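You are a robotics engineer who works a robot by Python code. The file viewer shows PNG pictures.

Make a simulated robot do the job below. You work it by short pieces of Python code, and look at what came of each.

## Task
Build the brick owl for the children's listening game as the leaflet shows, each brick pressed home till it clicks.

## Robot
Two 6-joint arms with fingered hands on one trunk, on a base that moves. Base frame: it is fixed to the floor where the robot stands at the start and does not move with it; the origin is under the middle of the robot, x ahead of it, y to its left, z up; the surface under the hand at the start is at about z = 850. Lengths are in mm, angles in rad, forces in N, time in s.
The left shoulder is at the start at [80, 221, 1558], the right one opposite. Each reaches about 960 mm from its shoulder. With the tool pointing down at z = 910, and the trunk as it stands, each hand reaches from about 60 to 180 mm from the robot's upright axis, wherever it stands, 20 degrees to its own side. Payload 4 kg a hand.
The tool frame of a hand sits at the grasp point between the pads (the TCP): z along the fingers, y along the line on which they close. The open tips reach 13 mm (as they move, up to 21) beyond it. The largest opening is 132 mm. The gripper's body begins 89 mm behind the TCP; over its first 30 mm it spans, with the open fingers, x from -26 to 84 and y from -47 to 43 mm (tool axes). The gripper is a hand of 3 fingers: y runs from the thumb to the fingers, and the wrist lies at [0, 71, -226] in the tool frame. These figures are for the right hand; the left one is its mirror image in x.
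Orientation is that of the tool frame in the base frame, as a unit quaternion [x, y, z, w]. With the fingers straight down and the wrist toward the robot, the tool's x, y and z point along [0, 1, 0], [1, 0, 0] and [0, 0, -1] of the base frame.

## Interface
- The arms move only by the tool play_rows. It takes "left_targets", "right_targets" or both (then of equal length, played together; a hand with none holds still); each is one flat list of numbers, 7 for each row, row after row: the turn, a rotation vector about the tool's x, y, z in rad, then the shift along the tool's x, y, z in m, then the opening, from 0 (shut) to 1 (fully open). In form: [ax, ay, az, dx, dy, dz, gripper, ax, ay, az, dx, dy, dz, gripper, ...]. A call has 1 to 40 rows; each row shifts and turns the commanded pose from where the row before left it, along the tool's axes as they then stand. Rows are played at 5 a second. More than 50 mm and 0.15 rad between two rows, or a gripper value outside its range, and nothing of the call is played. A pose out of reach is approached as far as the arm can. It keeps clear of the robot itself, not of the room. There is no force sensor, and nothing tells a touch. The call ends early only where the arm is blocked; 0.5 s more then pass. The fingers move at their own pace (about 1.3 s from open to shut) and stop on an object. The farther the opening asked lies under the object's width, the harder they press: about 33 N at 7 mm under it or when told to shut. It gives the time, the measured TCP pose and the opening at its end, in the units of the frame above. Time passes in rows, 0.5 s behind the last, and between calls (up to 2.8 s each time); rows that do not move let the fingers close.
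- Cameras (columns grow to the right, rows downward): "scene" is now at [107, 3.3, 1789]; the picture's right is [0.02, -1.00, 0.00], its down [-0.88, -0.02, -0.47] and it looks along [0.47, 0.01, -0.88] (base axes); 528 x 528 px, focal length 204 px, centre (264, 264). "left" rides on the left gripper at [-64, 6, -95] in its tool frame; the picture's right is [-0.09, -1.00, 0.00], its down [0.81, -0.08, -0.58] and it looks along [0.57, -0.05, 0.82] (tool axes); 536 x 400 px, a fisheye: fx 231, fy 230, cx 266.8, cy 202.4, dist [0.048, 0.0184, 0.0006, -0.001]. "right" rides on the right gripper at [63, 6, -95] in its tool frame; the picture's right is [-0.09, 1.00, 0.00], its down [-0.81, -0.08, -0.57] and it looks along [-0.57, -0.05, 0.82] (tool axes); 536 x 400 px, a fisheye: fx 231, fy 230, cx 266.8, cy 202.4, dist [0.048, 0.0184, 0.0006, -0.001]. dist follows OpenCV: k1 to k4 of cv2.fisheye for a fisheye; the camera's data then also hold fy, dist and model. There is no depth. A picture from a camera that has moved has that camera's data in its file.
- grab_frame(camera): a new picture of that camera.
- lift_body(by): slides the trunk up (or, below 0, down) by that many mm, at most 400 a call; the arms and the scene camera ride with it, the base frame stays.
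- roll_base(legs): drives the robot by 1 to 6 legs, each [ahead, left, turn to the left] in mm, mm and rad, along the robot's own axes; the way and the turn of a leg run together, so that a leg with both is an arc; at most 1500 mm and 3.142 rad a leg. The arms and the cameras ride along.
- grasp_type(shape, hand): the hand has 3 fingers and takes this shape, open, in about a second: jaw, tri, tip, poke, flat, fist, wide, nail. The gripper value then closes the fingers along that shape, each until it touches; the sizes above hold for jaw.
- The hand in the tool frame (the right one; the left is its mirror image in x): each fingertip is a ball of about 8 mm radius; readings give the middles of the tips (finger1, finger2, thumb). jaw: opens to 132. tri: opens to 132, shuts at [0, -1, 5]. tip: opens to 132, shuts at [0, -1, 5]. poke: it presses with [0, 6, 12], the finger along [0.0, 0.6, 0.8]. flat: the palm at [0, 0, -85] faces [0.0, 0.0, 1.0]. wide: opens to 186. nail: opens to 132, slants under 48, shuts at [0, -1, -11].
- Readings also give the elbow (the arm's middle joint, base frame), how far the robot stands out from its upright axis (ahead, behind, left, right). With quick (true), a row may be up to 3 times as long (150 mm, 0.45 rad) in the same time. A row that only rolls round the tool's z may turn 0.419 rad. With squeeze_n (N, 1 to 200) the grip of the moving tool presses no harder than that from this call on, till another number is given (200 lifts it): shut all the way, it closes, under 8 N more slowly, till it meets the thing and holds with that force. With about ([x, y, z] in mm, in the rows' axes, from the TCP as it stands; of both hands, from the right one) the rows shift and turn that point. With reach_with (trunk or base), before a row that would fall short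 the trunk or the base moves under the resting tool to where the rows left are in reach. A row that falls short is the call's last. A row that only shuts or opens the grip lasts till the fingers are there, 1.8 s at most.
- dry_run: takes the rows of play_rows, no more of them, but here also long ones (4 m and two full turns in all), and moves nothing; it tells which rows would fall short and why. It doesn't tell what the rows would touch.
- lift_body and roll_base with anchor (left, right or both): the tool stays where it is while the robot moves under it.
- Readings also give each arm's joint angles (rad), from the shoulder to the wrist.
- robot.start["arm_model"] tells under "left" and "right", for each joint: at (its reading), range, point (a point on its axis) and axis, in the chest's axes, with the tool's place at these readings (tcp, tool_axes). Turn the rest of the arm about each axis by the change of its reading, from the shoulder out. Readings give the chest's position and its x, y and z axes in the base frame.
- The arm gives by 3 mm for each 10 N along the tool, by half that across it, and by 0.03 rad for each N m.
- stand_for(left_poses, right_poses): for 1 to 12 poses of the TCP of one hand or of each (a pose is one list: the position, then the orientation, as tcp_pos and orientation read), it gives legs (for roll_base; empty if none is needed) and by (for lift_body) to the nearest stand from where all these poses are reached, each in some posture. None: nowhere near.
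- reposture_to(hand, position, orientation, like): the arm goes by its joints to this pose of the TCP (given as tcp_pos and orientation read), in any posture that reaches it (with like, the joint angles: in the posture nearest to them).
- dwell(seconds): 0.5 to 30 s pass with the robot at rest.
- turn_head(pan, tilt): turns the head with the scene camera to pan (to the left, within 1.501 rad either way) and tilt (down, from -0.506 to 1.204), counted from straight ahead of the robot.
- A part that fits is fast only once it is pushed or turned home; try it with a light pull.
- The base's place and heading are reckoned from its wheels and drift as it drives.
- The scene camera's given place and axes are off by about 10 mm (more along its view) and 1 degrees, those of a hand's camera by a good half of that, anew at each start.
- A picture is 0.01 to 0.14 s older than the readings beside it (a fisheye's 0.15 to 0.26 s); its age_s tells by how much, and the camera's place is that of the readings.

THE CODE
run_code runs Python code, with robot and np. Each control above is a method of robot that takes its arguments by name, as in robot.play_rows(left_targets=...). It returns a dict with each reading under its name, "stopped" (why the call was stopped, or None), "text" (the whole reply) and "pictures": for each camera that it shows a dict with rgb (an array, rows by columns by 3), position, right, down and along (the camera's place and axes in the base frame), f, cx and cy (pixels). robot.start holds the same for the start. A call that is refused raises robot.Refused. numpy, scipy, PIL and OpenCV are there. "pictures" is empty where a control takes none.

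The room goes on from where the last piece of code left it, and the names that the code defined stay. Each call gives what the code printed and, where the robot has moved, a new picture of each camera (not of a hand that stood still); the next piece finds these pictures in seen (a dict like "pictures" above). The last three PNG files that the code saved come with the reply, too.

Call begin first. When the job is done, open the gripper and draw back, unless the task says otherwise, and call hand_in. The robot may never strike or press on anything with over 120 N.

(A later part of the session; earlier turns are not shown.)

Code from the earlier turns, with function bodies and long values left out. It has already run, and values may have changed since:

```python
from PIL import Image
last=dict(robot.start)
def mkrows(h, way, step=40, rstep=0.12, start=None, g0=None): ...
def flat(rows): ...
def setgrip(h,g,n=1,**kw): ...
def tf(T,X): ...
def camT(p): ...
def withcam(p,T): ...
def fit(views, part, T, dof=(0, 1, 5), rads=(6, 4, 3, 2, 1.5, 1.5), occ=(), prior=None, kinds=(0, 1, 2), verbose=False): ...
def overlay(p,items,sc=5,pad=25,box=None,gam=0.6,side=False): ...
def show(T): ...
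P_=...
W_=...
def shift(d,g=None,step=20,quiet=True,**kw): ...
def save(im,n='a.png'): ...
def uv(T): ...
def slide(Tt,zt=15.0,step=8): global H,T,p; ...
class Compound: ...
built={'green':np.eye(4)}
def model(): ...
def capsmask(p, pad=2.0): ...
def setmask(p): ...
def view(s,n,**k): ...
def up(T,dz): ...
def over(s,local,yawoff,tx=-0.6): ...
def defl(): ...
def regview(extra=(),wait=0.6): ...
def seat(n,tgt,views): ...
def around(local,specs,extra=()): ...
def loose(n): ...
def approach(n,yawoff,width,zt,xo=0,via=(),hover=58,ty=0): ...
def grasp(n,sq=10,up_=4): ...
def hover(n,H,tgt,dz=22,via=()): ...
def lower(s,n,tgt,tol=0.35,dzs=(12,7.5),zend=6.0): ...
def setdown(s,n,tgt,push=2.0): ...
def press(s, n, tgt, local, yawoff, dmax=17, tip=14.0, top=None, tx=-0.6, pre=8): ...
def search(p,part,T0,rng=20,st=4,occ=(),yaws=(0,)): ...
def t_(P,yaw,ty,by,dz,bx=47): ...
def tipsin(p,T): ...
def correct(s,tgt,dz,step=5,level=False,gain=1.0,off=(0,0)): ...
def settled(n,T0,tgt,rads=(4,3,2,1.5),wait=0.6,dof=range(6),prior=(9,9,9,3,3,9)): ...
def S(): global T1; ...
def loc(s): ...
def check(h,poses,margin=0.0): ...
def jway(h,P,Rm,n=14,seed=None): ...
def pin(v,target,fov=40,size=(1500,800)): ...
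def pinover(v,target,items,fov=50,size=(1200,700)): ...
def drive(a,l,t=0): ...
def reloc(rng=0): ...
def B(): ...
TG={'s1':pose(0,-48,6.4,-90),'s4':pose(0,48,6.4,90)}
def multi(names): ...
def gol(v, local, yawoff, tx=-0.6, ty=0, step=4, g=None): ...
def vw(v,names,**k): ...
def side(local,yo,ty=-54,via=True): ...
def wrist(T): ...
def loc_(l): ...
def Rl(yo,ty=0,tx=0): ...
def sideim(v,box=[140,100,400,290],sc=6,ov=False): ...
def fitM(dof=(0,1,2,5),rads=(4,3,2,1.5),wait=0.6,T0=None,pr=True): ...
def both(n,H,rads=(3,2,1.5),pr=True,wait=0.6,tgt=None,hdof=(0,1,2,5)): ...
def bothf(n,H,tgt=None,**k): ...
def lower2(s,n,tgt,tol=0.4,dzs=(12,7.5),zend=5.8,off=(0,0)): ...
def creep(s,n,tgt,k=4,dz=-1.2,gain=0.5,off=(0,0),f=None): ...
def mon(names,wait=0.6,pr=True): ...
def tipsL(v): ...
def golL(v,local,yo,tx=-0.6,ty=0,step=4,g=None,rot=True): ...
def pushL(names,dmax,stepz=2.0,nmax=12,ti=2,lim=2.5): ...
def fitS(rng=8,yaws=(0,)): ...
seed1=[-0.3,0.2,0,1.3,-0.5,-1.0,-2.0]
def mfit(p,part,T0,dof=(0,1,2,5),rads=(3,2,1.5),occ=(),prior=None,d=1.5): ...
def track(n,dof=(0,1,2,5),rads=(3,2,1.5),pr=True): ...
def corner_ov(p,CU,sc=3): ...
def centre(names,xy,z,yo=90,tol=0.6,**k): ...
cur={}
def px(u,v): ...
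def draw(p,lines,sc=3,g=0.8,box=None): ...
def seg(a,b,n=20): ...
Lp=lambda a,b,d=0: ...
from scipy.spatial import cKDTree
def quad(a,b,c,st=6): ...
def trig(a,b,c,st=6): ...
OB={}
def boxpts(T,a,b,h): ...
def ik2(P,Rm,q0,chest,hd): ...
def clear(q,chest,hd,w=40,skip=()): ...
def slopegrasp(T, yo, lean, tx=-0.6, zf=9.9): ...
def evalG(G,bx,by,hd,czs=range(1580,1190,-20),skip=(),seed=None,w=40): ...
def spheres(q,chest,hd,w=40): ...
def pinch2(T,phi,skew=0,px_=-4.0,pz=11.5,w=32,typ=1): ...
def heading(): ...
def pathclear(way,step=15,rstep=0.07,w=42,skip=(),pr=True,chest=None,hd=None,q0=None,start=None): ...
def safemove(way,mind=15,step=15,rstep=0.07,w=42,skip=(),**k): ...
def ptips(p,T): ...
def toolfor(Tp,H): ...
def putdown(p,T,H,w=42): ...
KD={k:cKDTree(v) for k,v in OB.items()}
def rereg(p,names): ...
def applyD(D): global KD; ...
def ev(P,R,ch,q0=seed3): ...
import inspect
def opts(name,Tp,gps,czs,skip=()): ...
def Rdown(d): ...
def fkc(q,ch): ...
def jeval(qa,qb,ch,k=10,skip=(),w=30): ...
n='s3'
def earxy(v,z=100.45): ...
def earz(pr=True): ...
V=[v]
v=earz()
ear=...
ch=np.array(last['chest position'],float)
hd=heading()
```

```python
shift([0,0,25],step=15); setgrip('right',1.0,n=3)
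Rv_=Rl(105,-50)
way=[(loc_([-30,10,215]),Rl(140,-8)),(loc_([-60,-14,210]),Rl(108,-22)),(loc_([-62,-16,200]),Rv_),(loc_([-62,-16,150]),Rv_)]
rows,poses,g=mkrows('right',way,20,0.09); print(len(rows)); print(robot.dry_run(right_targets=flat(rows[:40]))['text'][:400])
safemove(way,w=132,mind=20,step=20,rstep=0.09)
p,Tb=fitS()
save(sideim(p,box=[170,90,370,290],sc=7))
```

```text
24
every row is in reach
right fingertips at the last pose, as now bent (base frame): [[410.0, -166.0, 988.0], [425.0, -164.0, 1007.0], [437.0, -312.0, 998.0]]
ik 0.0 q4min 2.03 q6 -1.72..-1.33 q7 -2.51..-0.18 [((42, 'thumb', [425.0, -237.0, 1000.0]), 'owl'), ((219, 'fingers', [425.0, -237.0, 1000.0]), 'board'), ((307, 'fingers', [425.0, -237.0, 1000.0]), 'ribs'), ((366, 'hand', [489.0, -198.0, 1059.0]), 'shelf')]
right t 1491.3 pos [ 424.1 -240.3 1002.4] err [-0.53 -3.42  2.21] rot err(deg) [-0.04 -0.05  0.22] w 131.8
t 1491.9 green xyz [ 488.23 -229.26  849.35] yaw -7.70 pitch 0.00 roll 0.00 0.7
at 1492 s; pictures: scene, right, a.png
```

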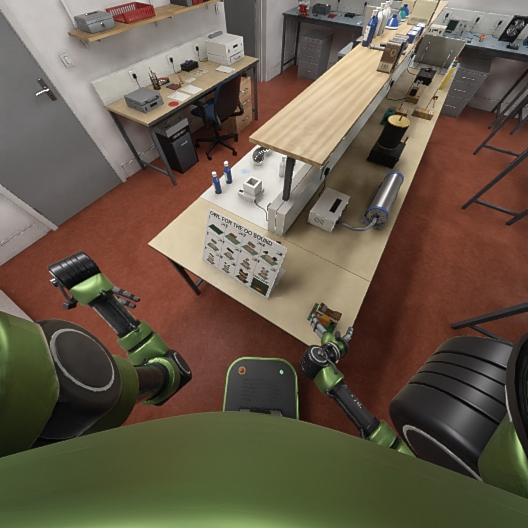

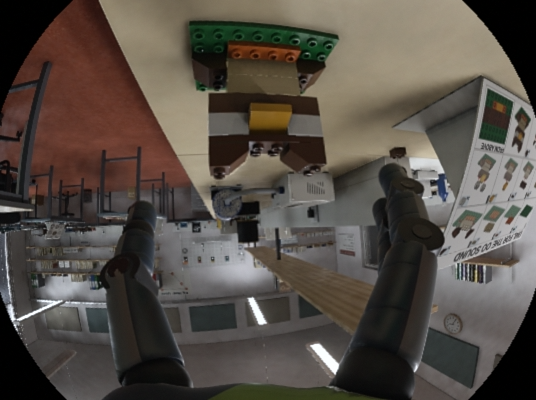

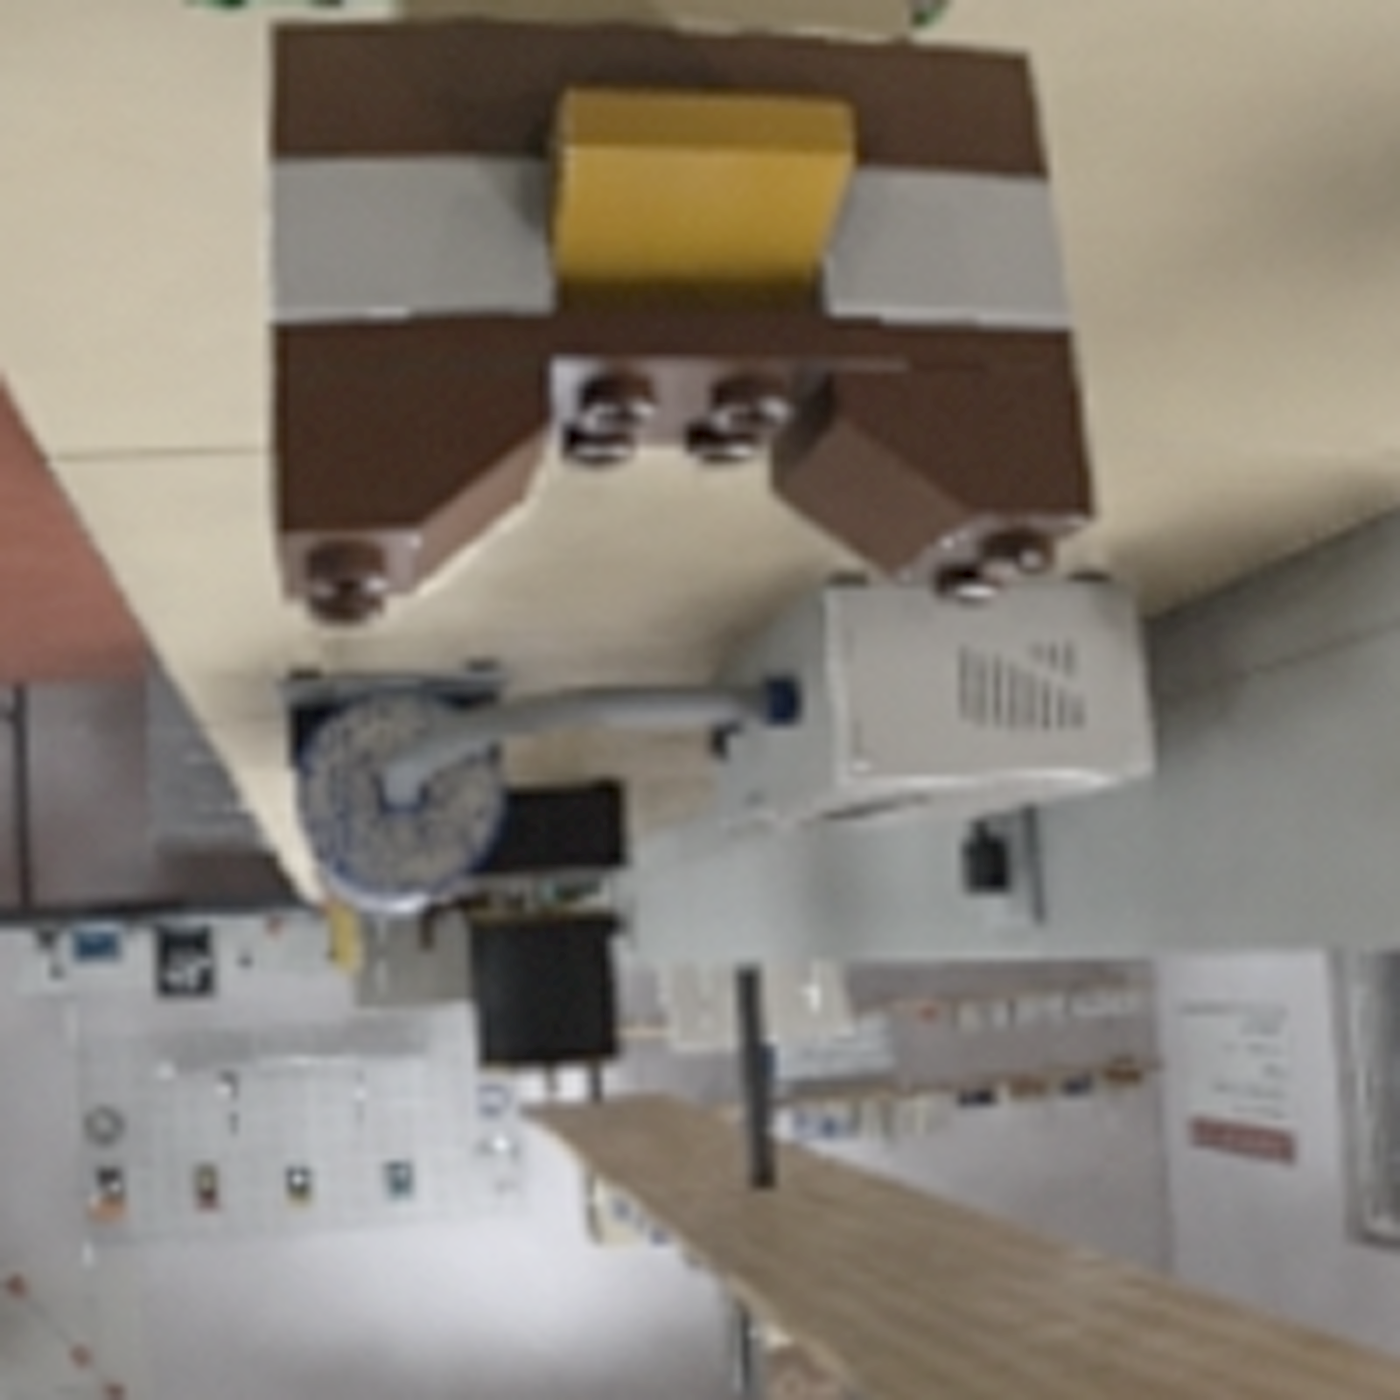

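```python
def upright(p,box,sc=8):
    return sideim(p,box=box,sc=sc)[::-1,::-1]
SV=[]
safemove([(loc_([-52,-8,112]),Rv_)],w=132,mind=15,step=8); p,Tb=fitS(); SV.append((p,Tb)); print(np.linalg.inv(Tb)@np.r_[p['position'],1])
safemove([(loc_([-50,-6,87]),Rv_)],w=132,mind=15,step=8); p,Tb=fitS(); SV.append((p,Tb)); print(np.linalg.inv(Tb)@np.r_[p['position'],1])
save(upright(SV[0][0],[180,70,380,250]),'a.png'); save(upright(SV[1][0],[180,90,380,280]),'b.png')
```

```text
ik 0.0 q4min 1.88 q6 -1.59..-1.52 q7 -0.17..-0.14 [((24, 'thumb', [436.0, -230.0, 961.0]), 'owl'), ((202, 'fingers', [436.0, -230.0, 961.0]), 'board'), ((293, 'fingers', [436.0, -230.0, 961.0]), 'ribs'), ((426, 'fingers', [436.0, -230.0, 961.0]), 'spare')]
right t 1493.5 pos [ 434.5 -232.7  962.6] err [-1.13 -2.48  1.25] rot err(deg) [-0.05  0.1   0.21] w 131.8
t 1494.1 green xyz [ 488.07 -229.23  850.12] yaw -7.74 pitch 0.00 roll 0.00 0.63
[-174.97  -32.21  121.06    1.  ]
ik 0.0 q4min 1.79 q6 -1.51..-1.48 q7 -0.13..-0.09 [((20, 'thumb', [437.0, -229.0, 943.0]), 'owl'), ((197, 'fingers', [438.0, -228.0, 937.0]), 'board'), ((288, 'fingers', [438.0, -228.0, 937.0]), 'ribs'), ((419, 'fingers', [438.0, -228.0, 937.0]), 'spare')]
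right t 1495.5 pos [ 434.2 -230.   938.8] err [-3.52 -1.56  1.68] rot err(deg) [-0.05  0.1   0.21] w 131.8
t 1496.1 green xyz [ 488.28 -229.35  850.17] yaw -7.74 pitch 0.00 roll 0.00 0.6
[-174.96  -29.87   96.41    1.  ]
at 1496 s; pictures: scene, right, a.png, b.png
```

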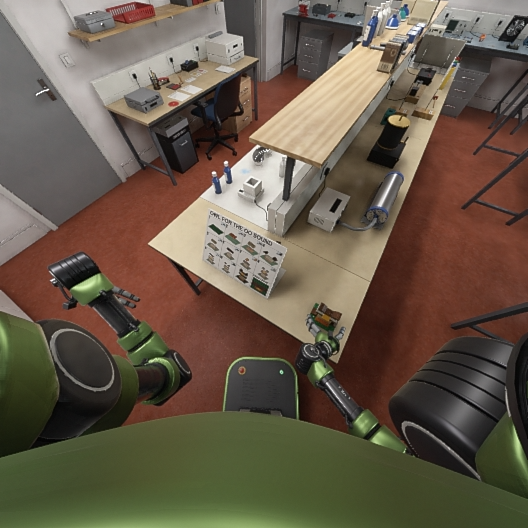

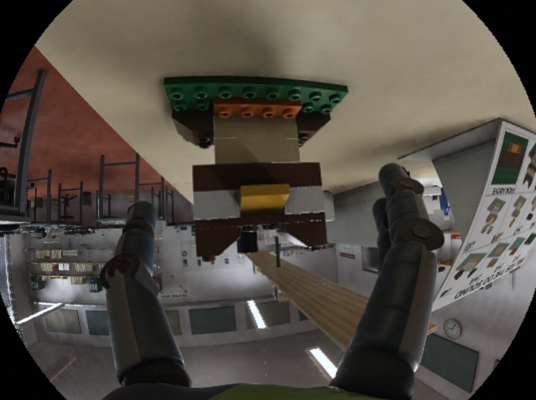

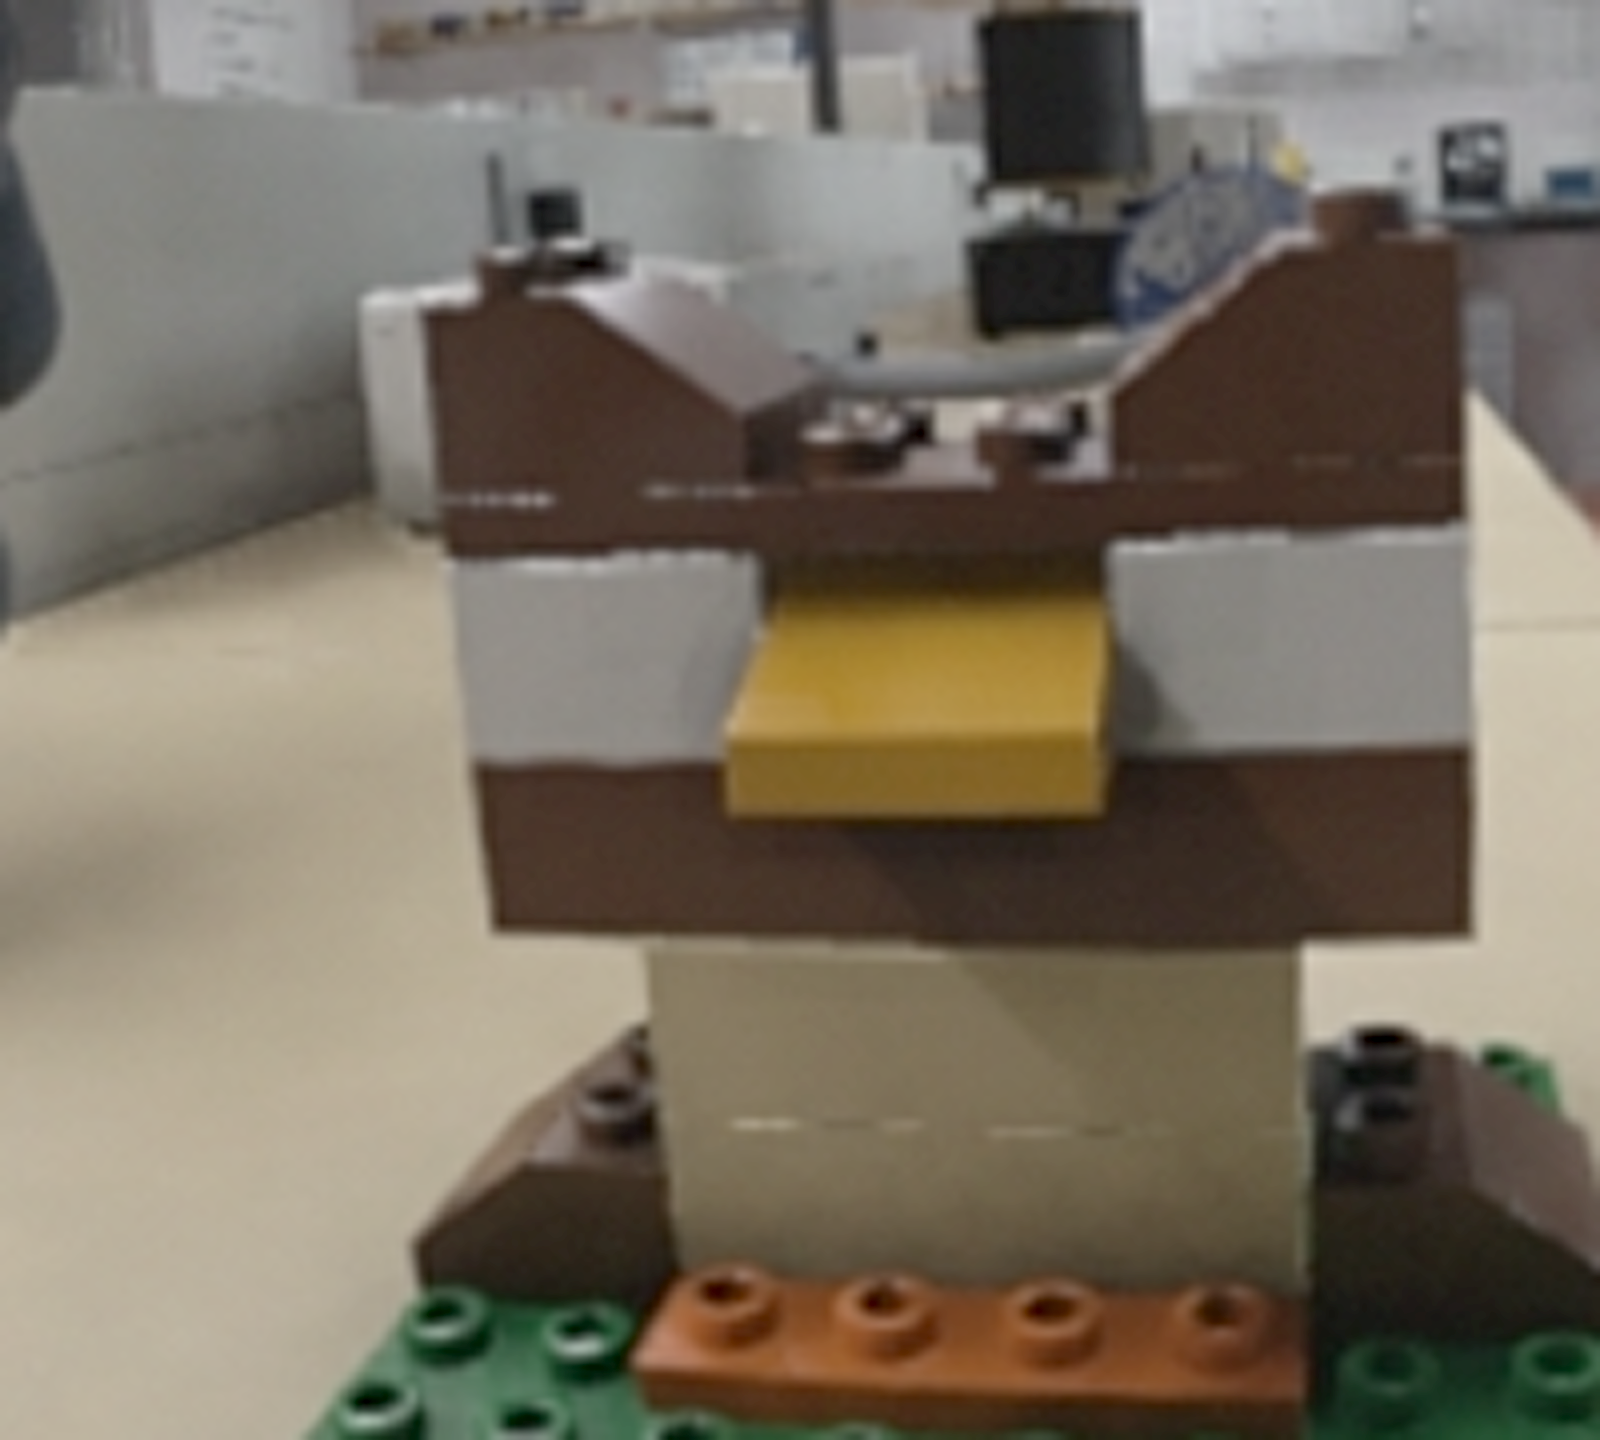

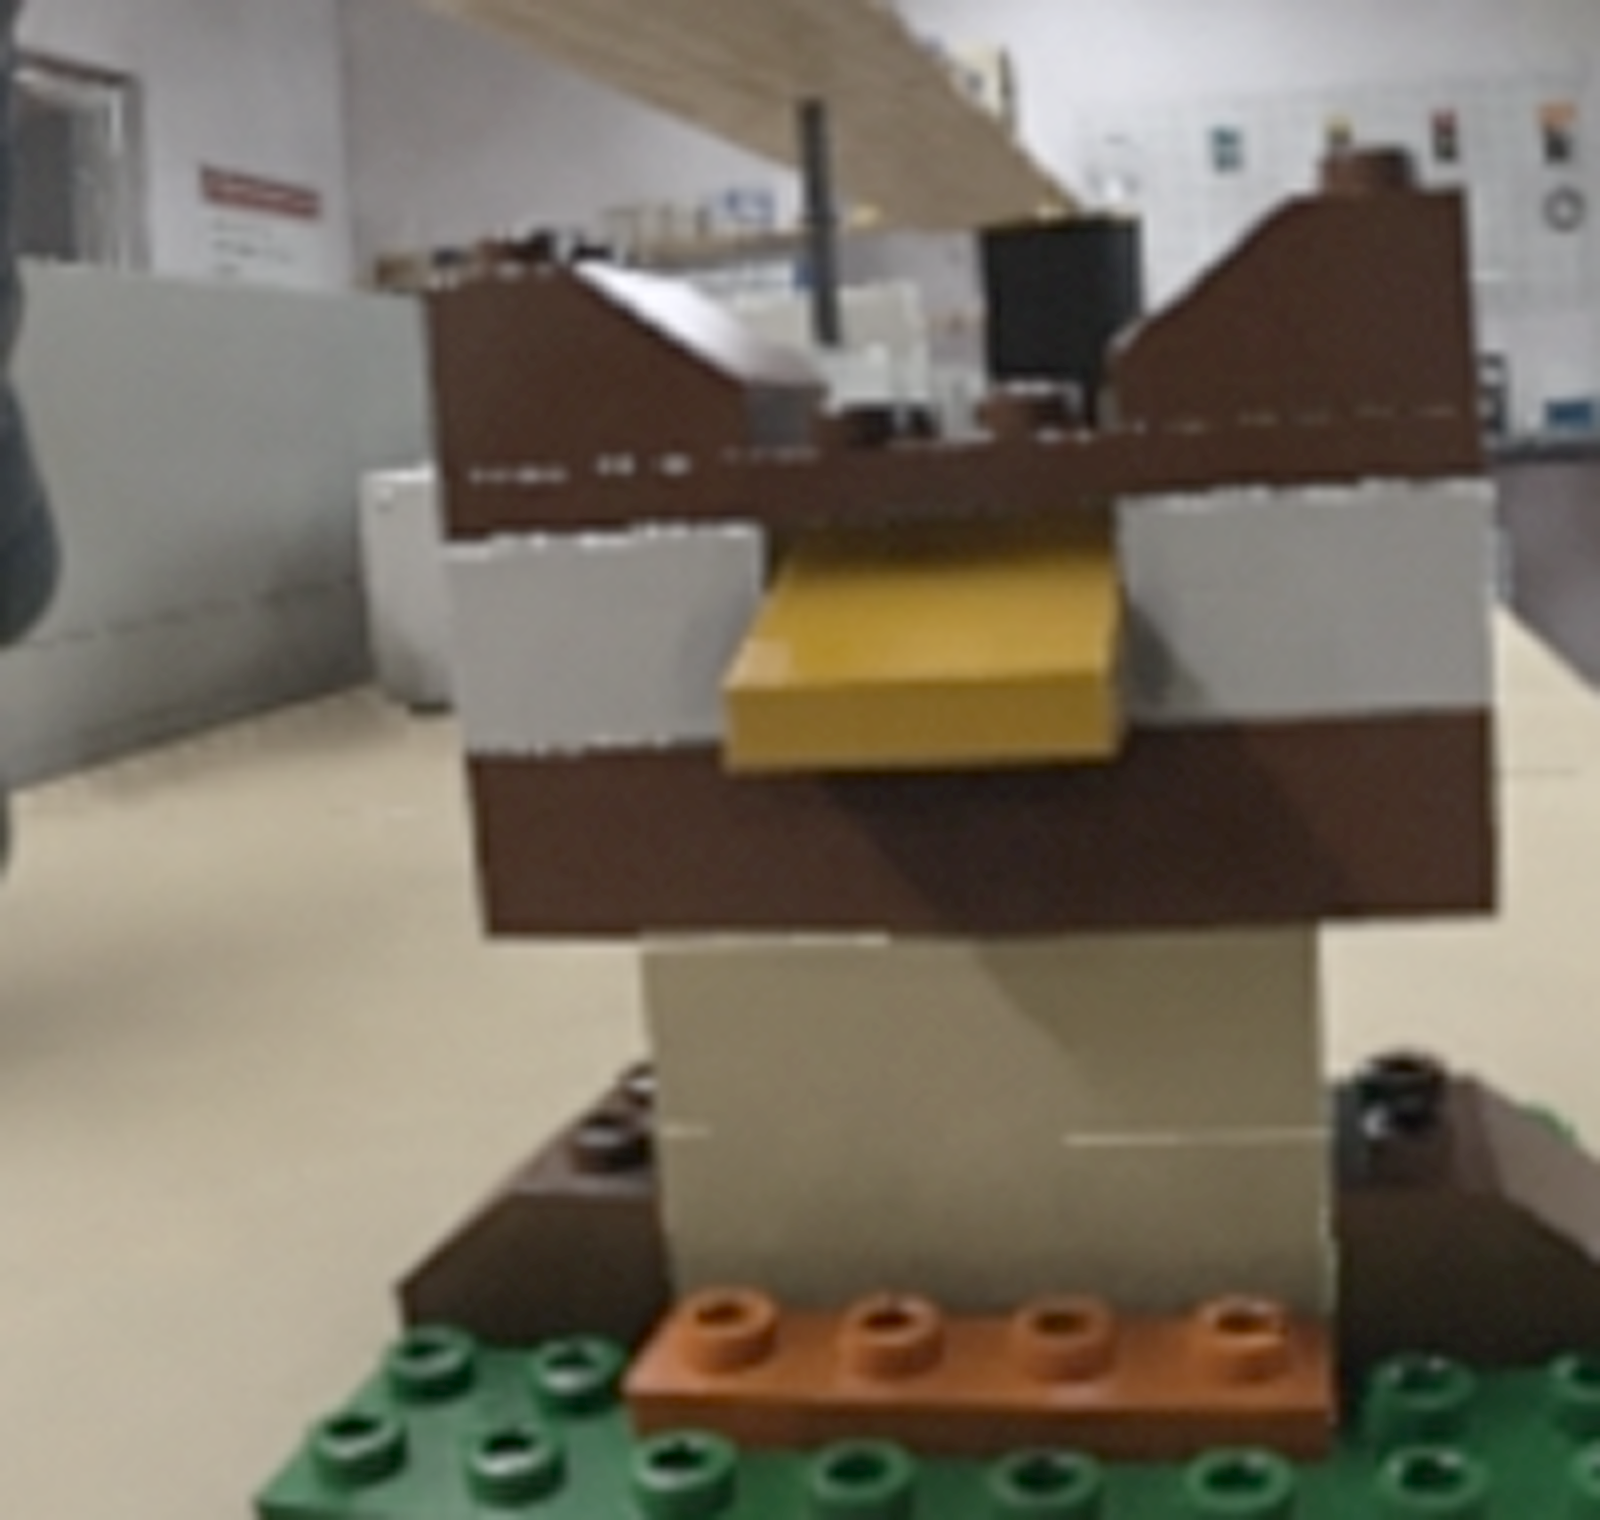

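```python
VV=[]
for p_,Tb in SV:
    M=model(); Tb6,ib=fit([p_],M,Tb,dof=range(6),rads=(2,1.5,1.5),prior=[9,9,9,2,2,9]); print(show(Tb6),ib['inl'],ib['med'])
    VV.append(withcam(p_,np.linalg.inv(Tb6)@camT(p_)))
for k in built:
    Mo=Compound([(P_[j],built[j]) for j in built if j!=k])
    try:
        T_,i=fit(VV,P_[k],built[k],dof=(2,),rads=(2,1.5,1.5),occ=[(Mo,np.eye(4))])
        print(k,'dz %.2f'%(T_[2,3]-built[k][2,3]),i['inl'],i['n'])
    except Exception as e: print(k,e)
save(overlay(VV[1],[(model(),np.eye(4))],sc=8,box=[160,70,360,270])[::-1,::-1])
```

```text
xyz [ 487.92 -229.32  850.  ] yaw -7.93 pitch 0.27 roll -0.22 0.64 0.352
xyz [ 488.11 -229.49  850.06] yaw -7.99 pitch 0.28 roll -0.24 0.63 0.361
green dz -0.16 0.76 972
orange dz -0.23 0.79 327
tanA dz 0.40 0.5 204
s1 dz -0.15 0.82 300
s4 dz 0.14 0.79 212
tanB dz 0.44 0.61 226
bar dz 0.15 0.69 236
beak dz 0.29 0.77 173
w1 dz 0.62 0.57 100
w2 dz 0.25 0.66 116
bplate dz 0.42 0.5 393
s2 dz -0.39 0.52 224
s3 dz 0.00 0.52 317
at 1496 s; pictures: a.png
```

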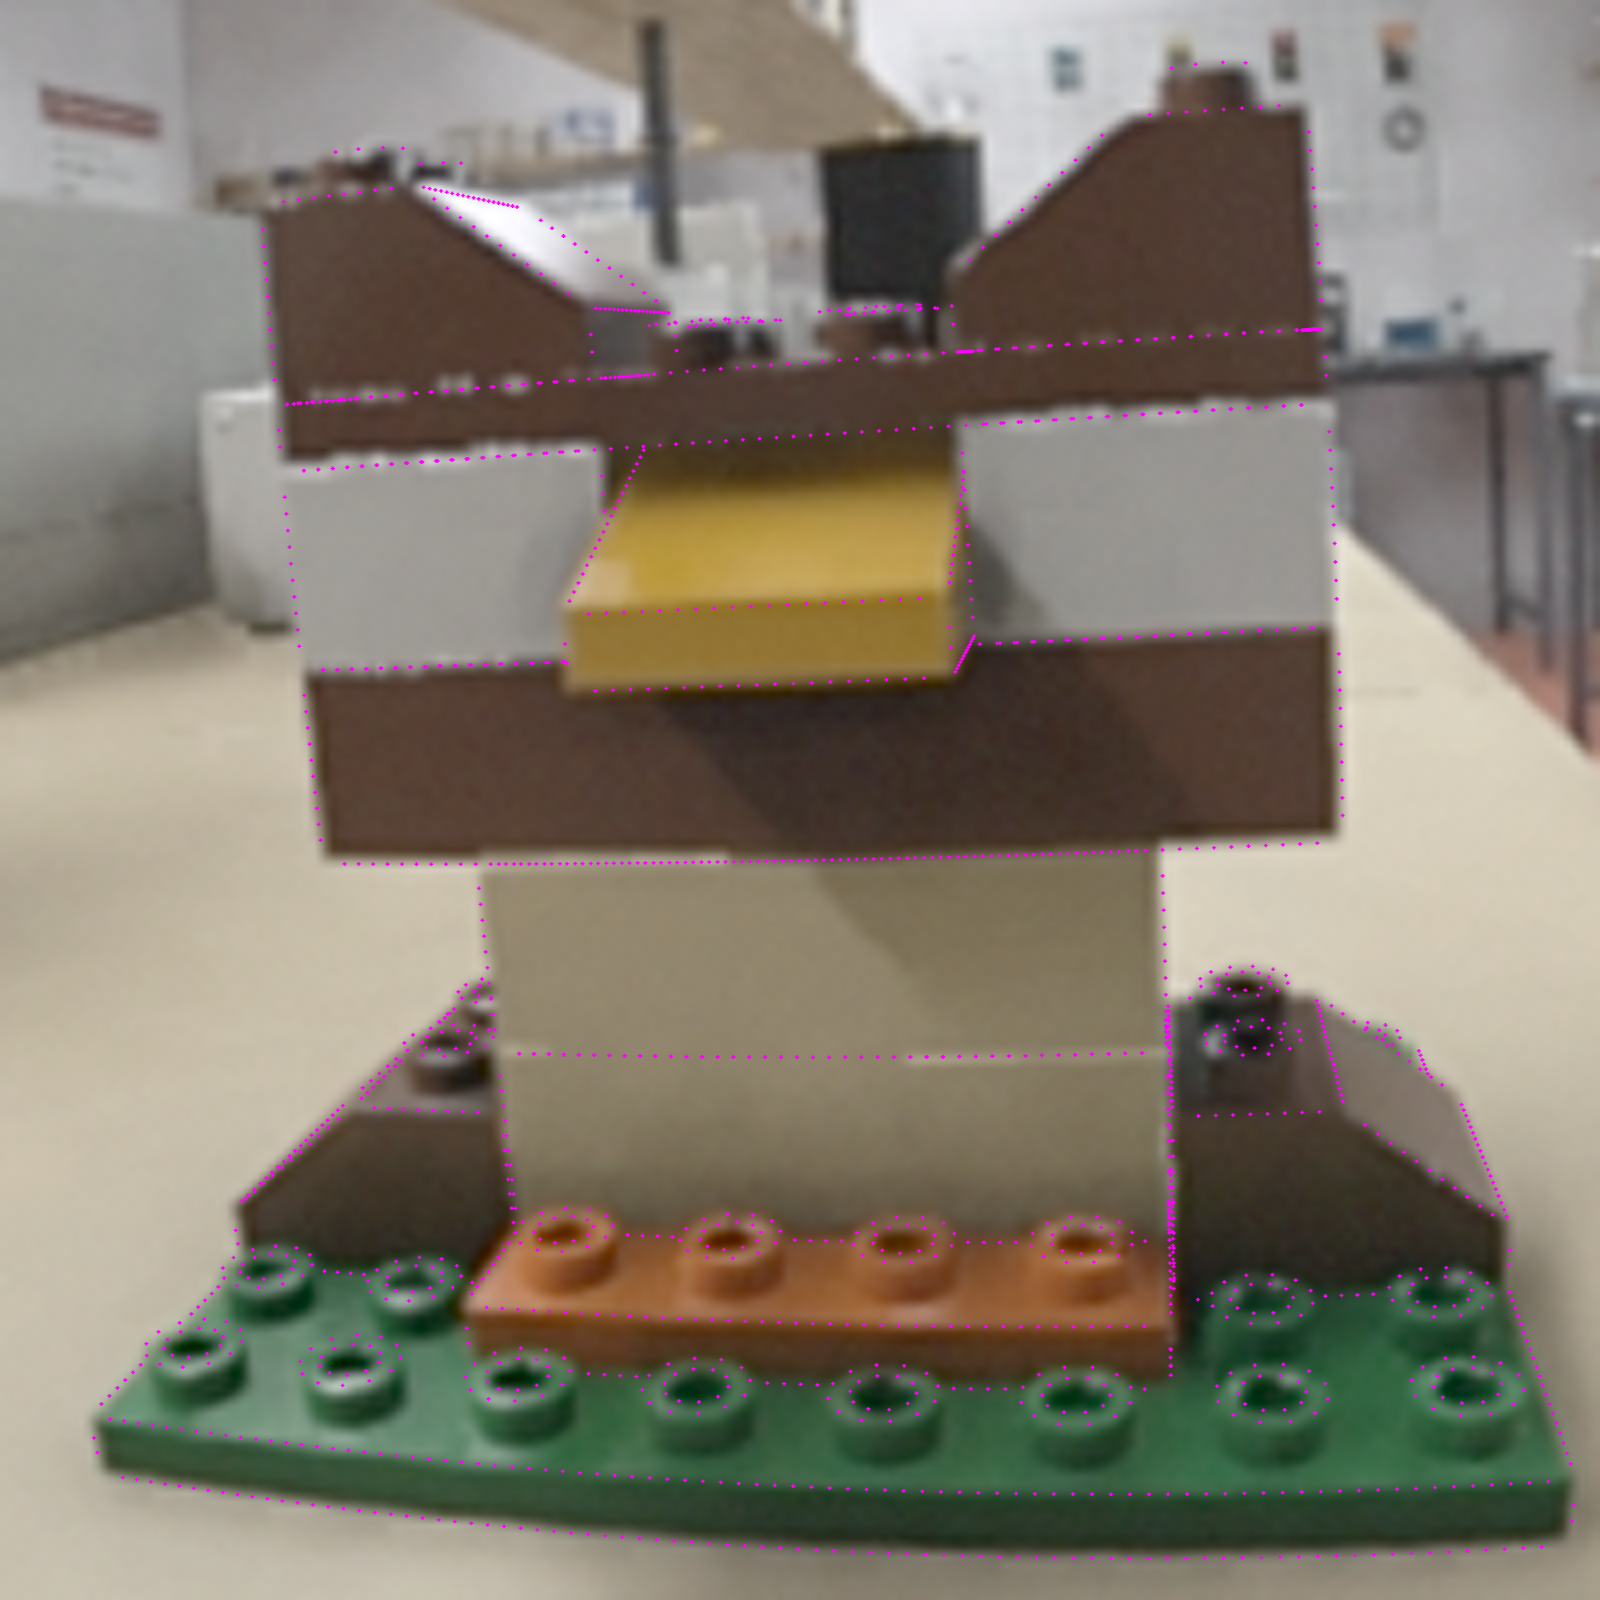

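```python
safemove([(loc_([-75,-8,95]),Rv_),(loc_([-80,-10,200]),Rv_)],w=132,mind=15,step=12)
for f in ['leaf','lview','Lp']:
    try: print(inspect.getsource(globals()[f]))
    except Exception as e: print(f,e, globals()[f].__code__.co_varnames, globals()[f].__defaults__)
import os; print([ (f,os.path.getsize(f)) for f in os.listdir('.') if f.endswith('.png')])
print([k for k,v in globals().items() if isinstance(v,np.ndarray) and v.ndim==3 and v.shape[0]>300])
```

```text
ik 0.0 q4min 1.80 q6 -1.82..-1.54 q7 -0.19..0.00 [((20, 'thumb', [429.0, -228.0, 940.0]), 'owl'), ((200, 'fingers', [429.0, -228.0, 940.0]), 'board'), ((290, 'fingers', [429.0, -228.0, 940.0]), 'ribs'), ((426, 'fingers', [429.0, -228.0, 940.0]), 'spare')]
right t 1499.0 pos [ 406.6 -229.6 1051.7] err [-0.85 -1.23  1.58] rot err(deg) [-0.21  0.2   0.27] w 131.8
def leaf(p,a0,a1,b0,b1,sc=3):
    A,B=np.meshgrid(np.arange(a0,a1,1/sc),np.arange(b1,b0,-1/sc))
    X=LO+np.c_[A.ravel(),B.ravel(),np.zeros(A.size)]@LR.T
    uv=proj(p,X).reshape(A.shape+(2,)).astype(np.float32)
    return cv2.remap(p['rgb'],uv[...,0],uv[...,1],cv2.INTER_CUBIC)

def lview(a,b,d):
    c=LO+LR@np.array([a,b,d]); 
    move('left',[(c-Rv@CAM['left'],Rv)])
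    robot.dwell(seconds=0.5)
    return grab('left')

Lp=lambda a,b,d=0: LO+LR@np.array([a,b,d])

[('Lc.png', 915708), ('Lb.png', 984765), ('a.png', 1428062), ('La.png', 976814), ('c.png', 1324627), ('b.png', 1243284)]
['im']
at 1499 s; pictures: scene, right
```

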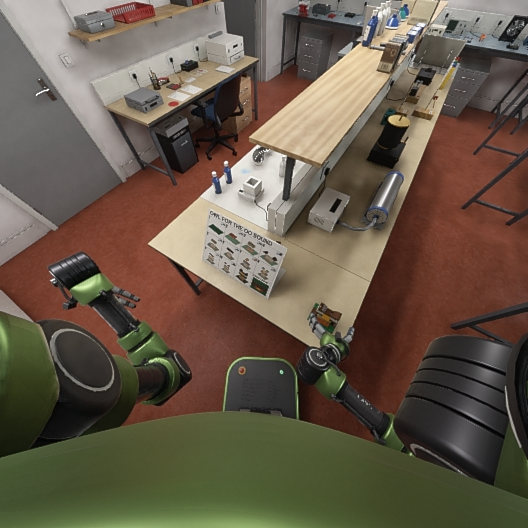

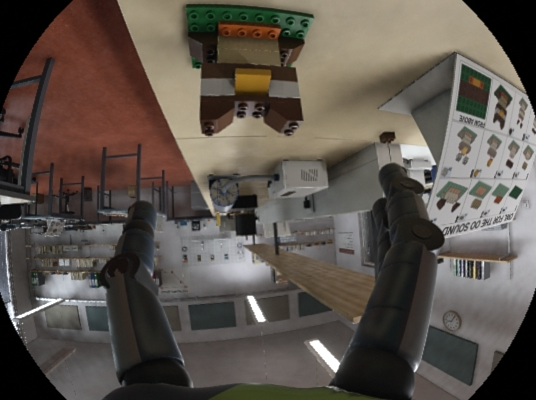

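```python
for f,o in (('La.png','a.png'),('Lb.png','b.png'),('Lc.png','c.png')):
    save(np.array(Image.open(f).convert('RGB')),o)
```

```text
at 1499 s; pictures: a.png, b.png, c.png
```

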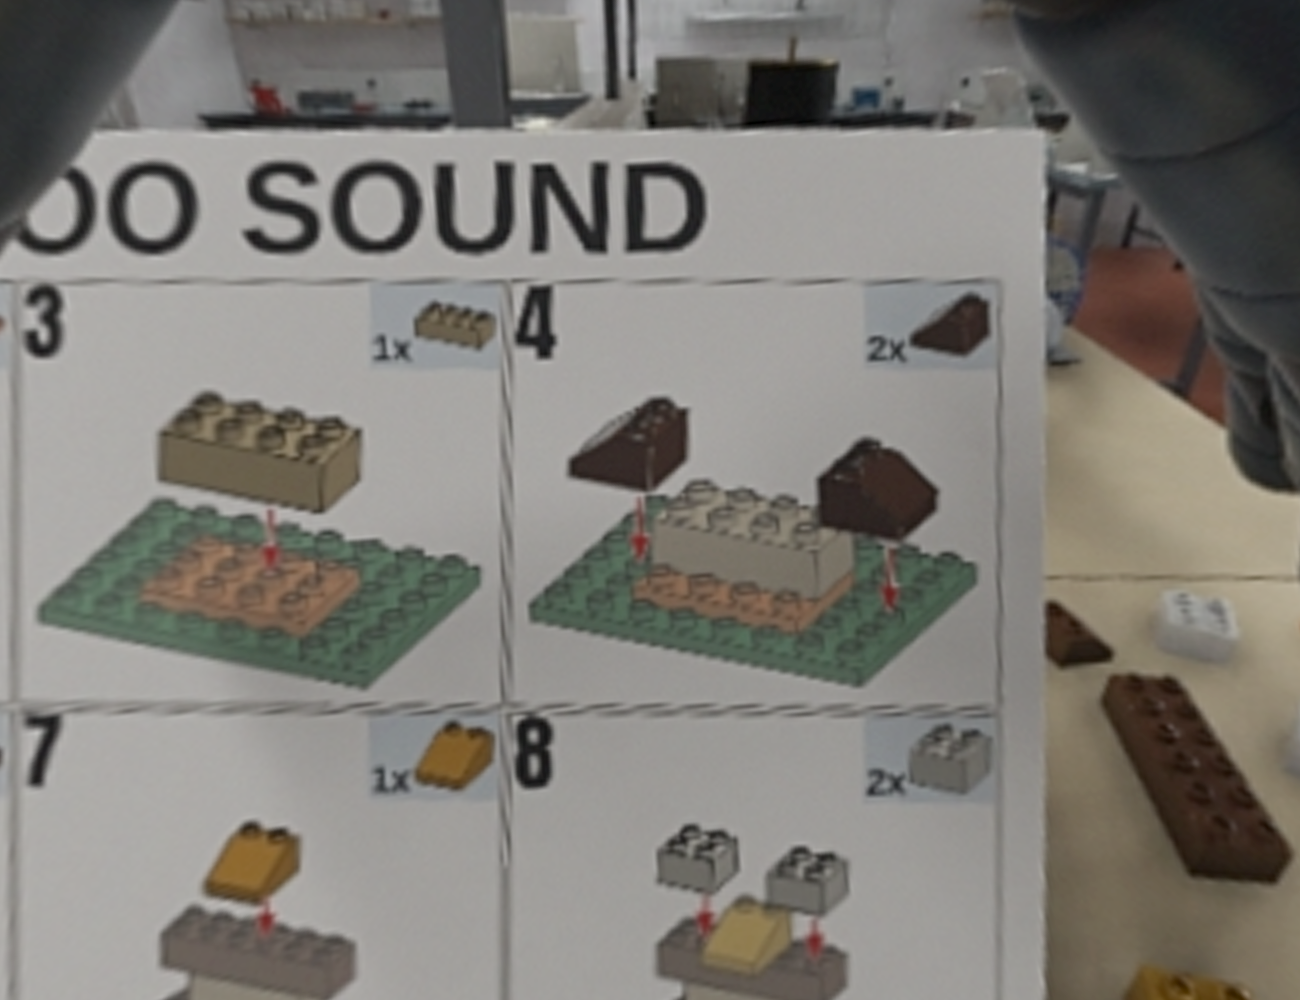

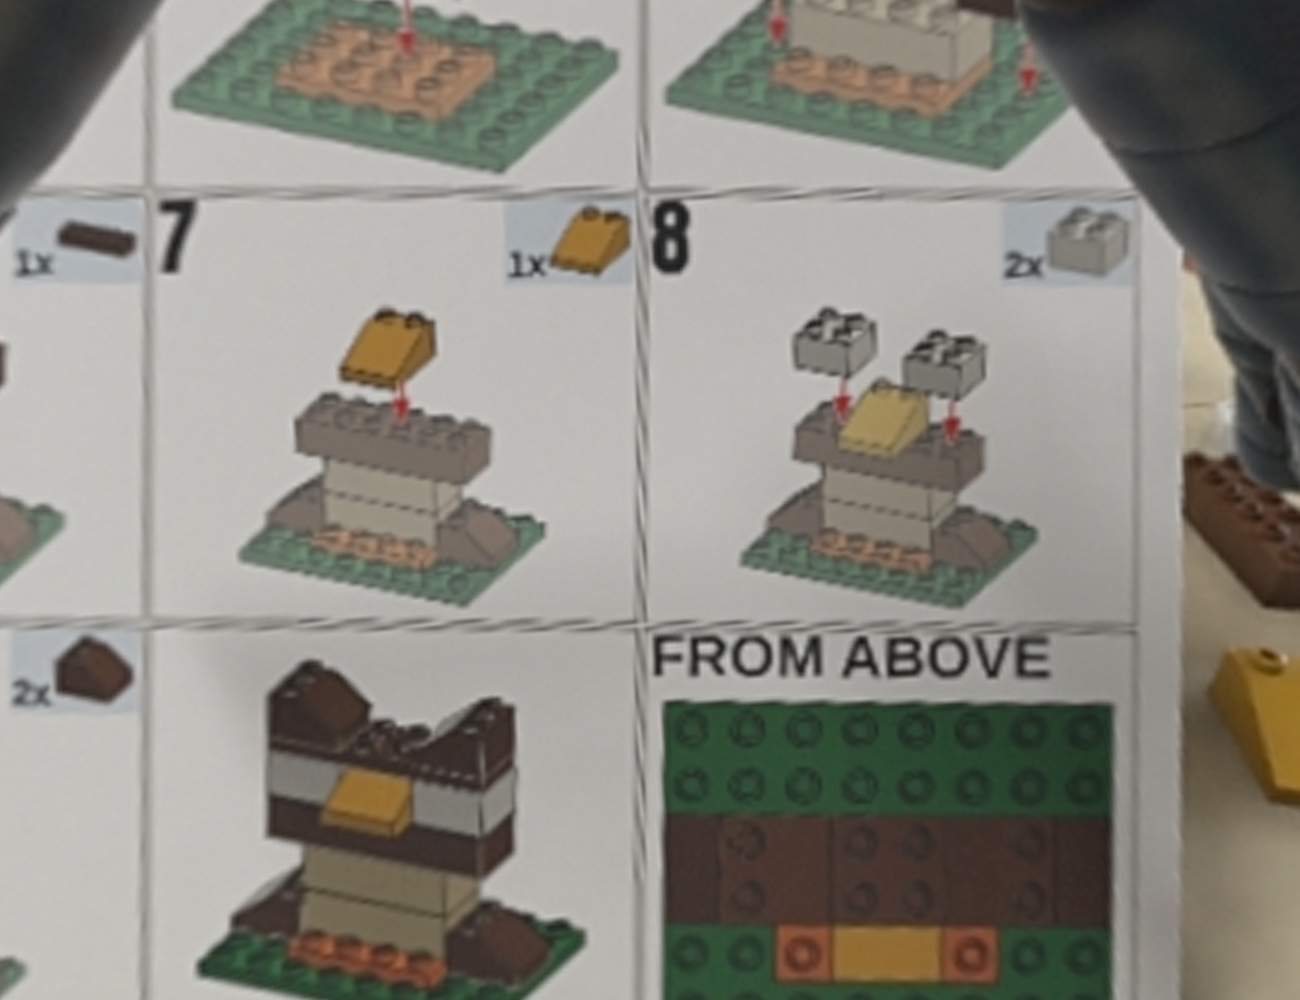

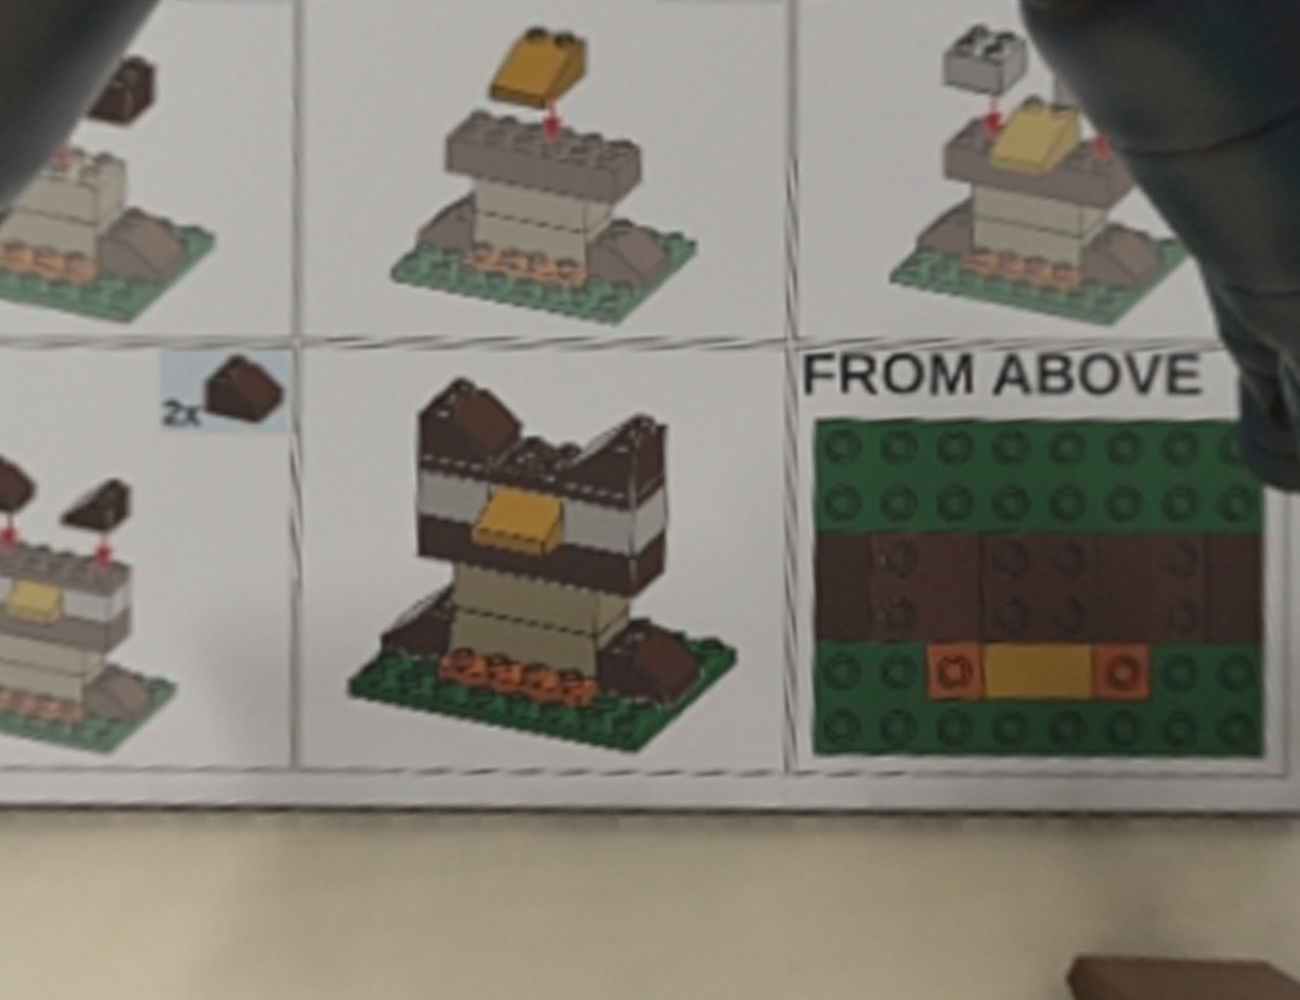

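```python
n='s2'; built.pop('s2'); cur[n]=TG[n].copy()
way=[(loc_([-60,-14,215]),Rl(108,-22)),(loc_([-30,-25,215]),Rl(140,-8)),(loc_([0,-31,200]),Rl(177,0,-0.6))]
safemove(way,w=132,mind=20,step=20,rstep=0.09)
setgrip('right',46/132,n=4)
v=mon([n]); golL(v,[0,-31.5,150],177.5,step=10); v=mon([n])
golL(v,[0,-31.5,128],177.5,step=6); v=mon([n]); print(last['right_joint angles'])
v=centre([n],[0,-31.5],109,yo=177.5)
save(vw(v,[n],side=True,sc=5))
```

```text
ik 0.0 q4min 2.24 q6 -1.75..-1.20 q7 -2.80..-0.35 [((79, 'thumb', [462.0, -252.0, 1061.0]), 'owl'), ((230, 'fingers', [427.0, -235.0, 1065.0]), 'board'), ((314, 'fingers', [414.0, -231.0, 1055.0]), 'ribs'), ((406, 'hand', [484.0, -260.0, 1050.0]), 'shelf')]
right t 1503.6 pos [ 482.5 -261.2 1050.9] err [-1.39 -1.25  0.78] rot err(deg) [-0.11  0.31  0.19] w 131.8
d 0.9 tcp [ -1.53 -33.14 201.46] w 45.5 base [ 487.54 -228.48] 0.77  | s2 -x 0.66 +x 0.64 -y 0.74 +y 0.55 (0.70)
d 1.2 tcp [ -0.61 -31.25 149.79] w 45.5 base [ 487.98 -228.89] 0.79  | s2 -x 0.00 +x 0.47 -y 0.34 +y 0.14 (0.84)
d 1.9 tcp [  1.79 -30.8  128.06] w 45.5 base [ 488.55 -230.11] 0.78  | s2 -x -0.04 +x 0.25 -y 0.22 +y -0.00 (0.81)
[0.26, -0.422, 0.0, 2.059, -0.227, -0.984, -2.78]
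d 1.9 tcp [  1.73 -30.78 128.01] w 45.5 base [ 488.53 -230.12] 0.78  | s2 -x 0.05 +x 0.41 -y 0.33 +y 0.13 (0.82)
d 2.3 tcp [ -0.87 -31.99 113.45] w 45.5 base [ 487.46 -228.57] 0.79  | s2 -x -0.10 +x 0.28 -y 0.21 +y -0.03 (0.83)
d 2.1 tcp [  0.17 -31.69 109.46] w 45.5 base [ 487.7 -229.3] 0.8  | s2 -x 0.07 +x 0.58 -y 0.53 +y 0.12 (0.80)
   tips [[-31.5, -41.6, 105.0], [-31.1, -17.8, 105.1], [32.1, -33.4, 104.8]]
at 1514 s; pictures: scene, right, a.png
```

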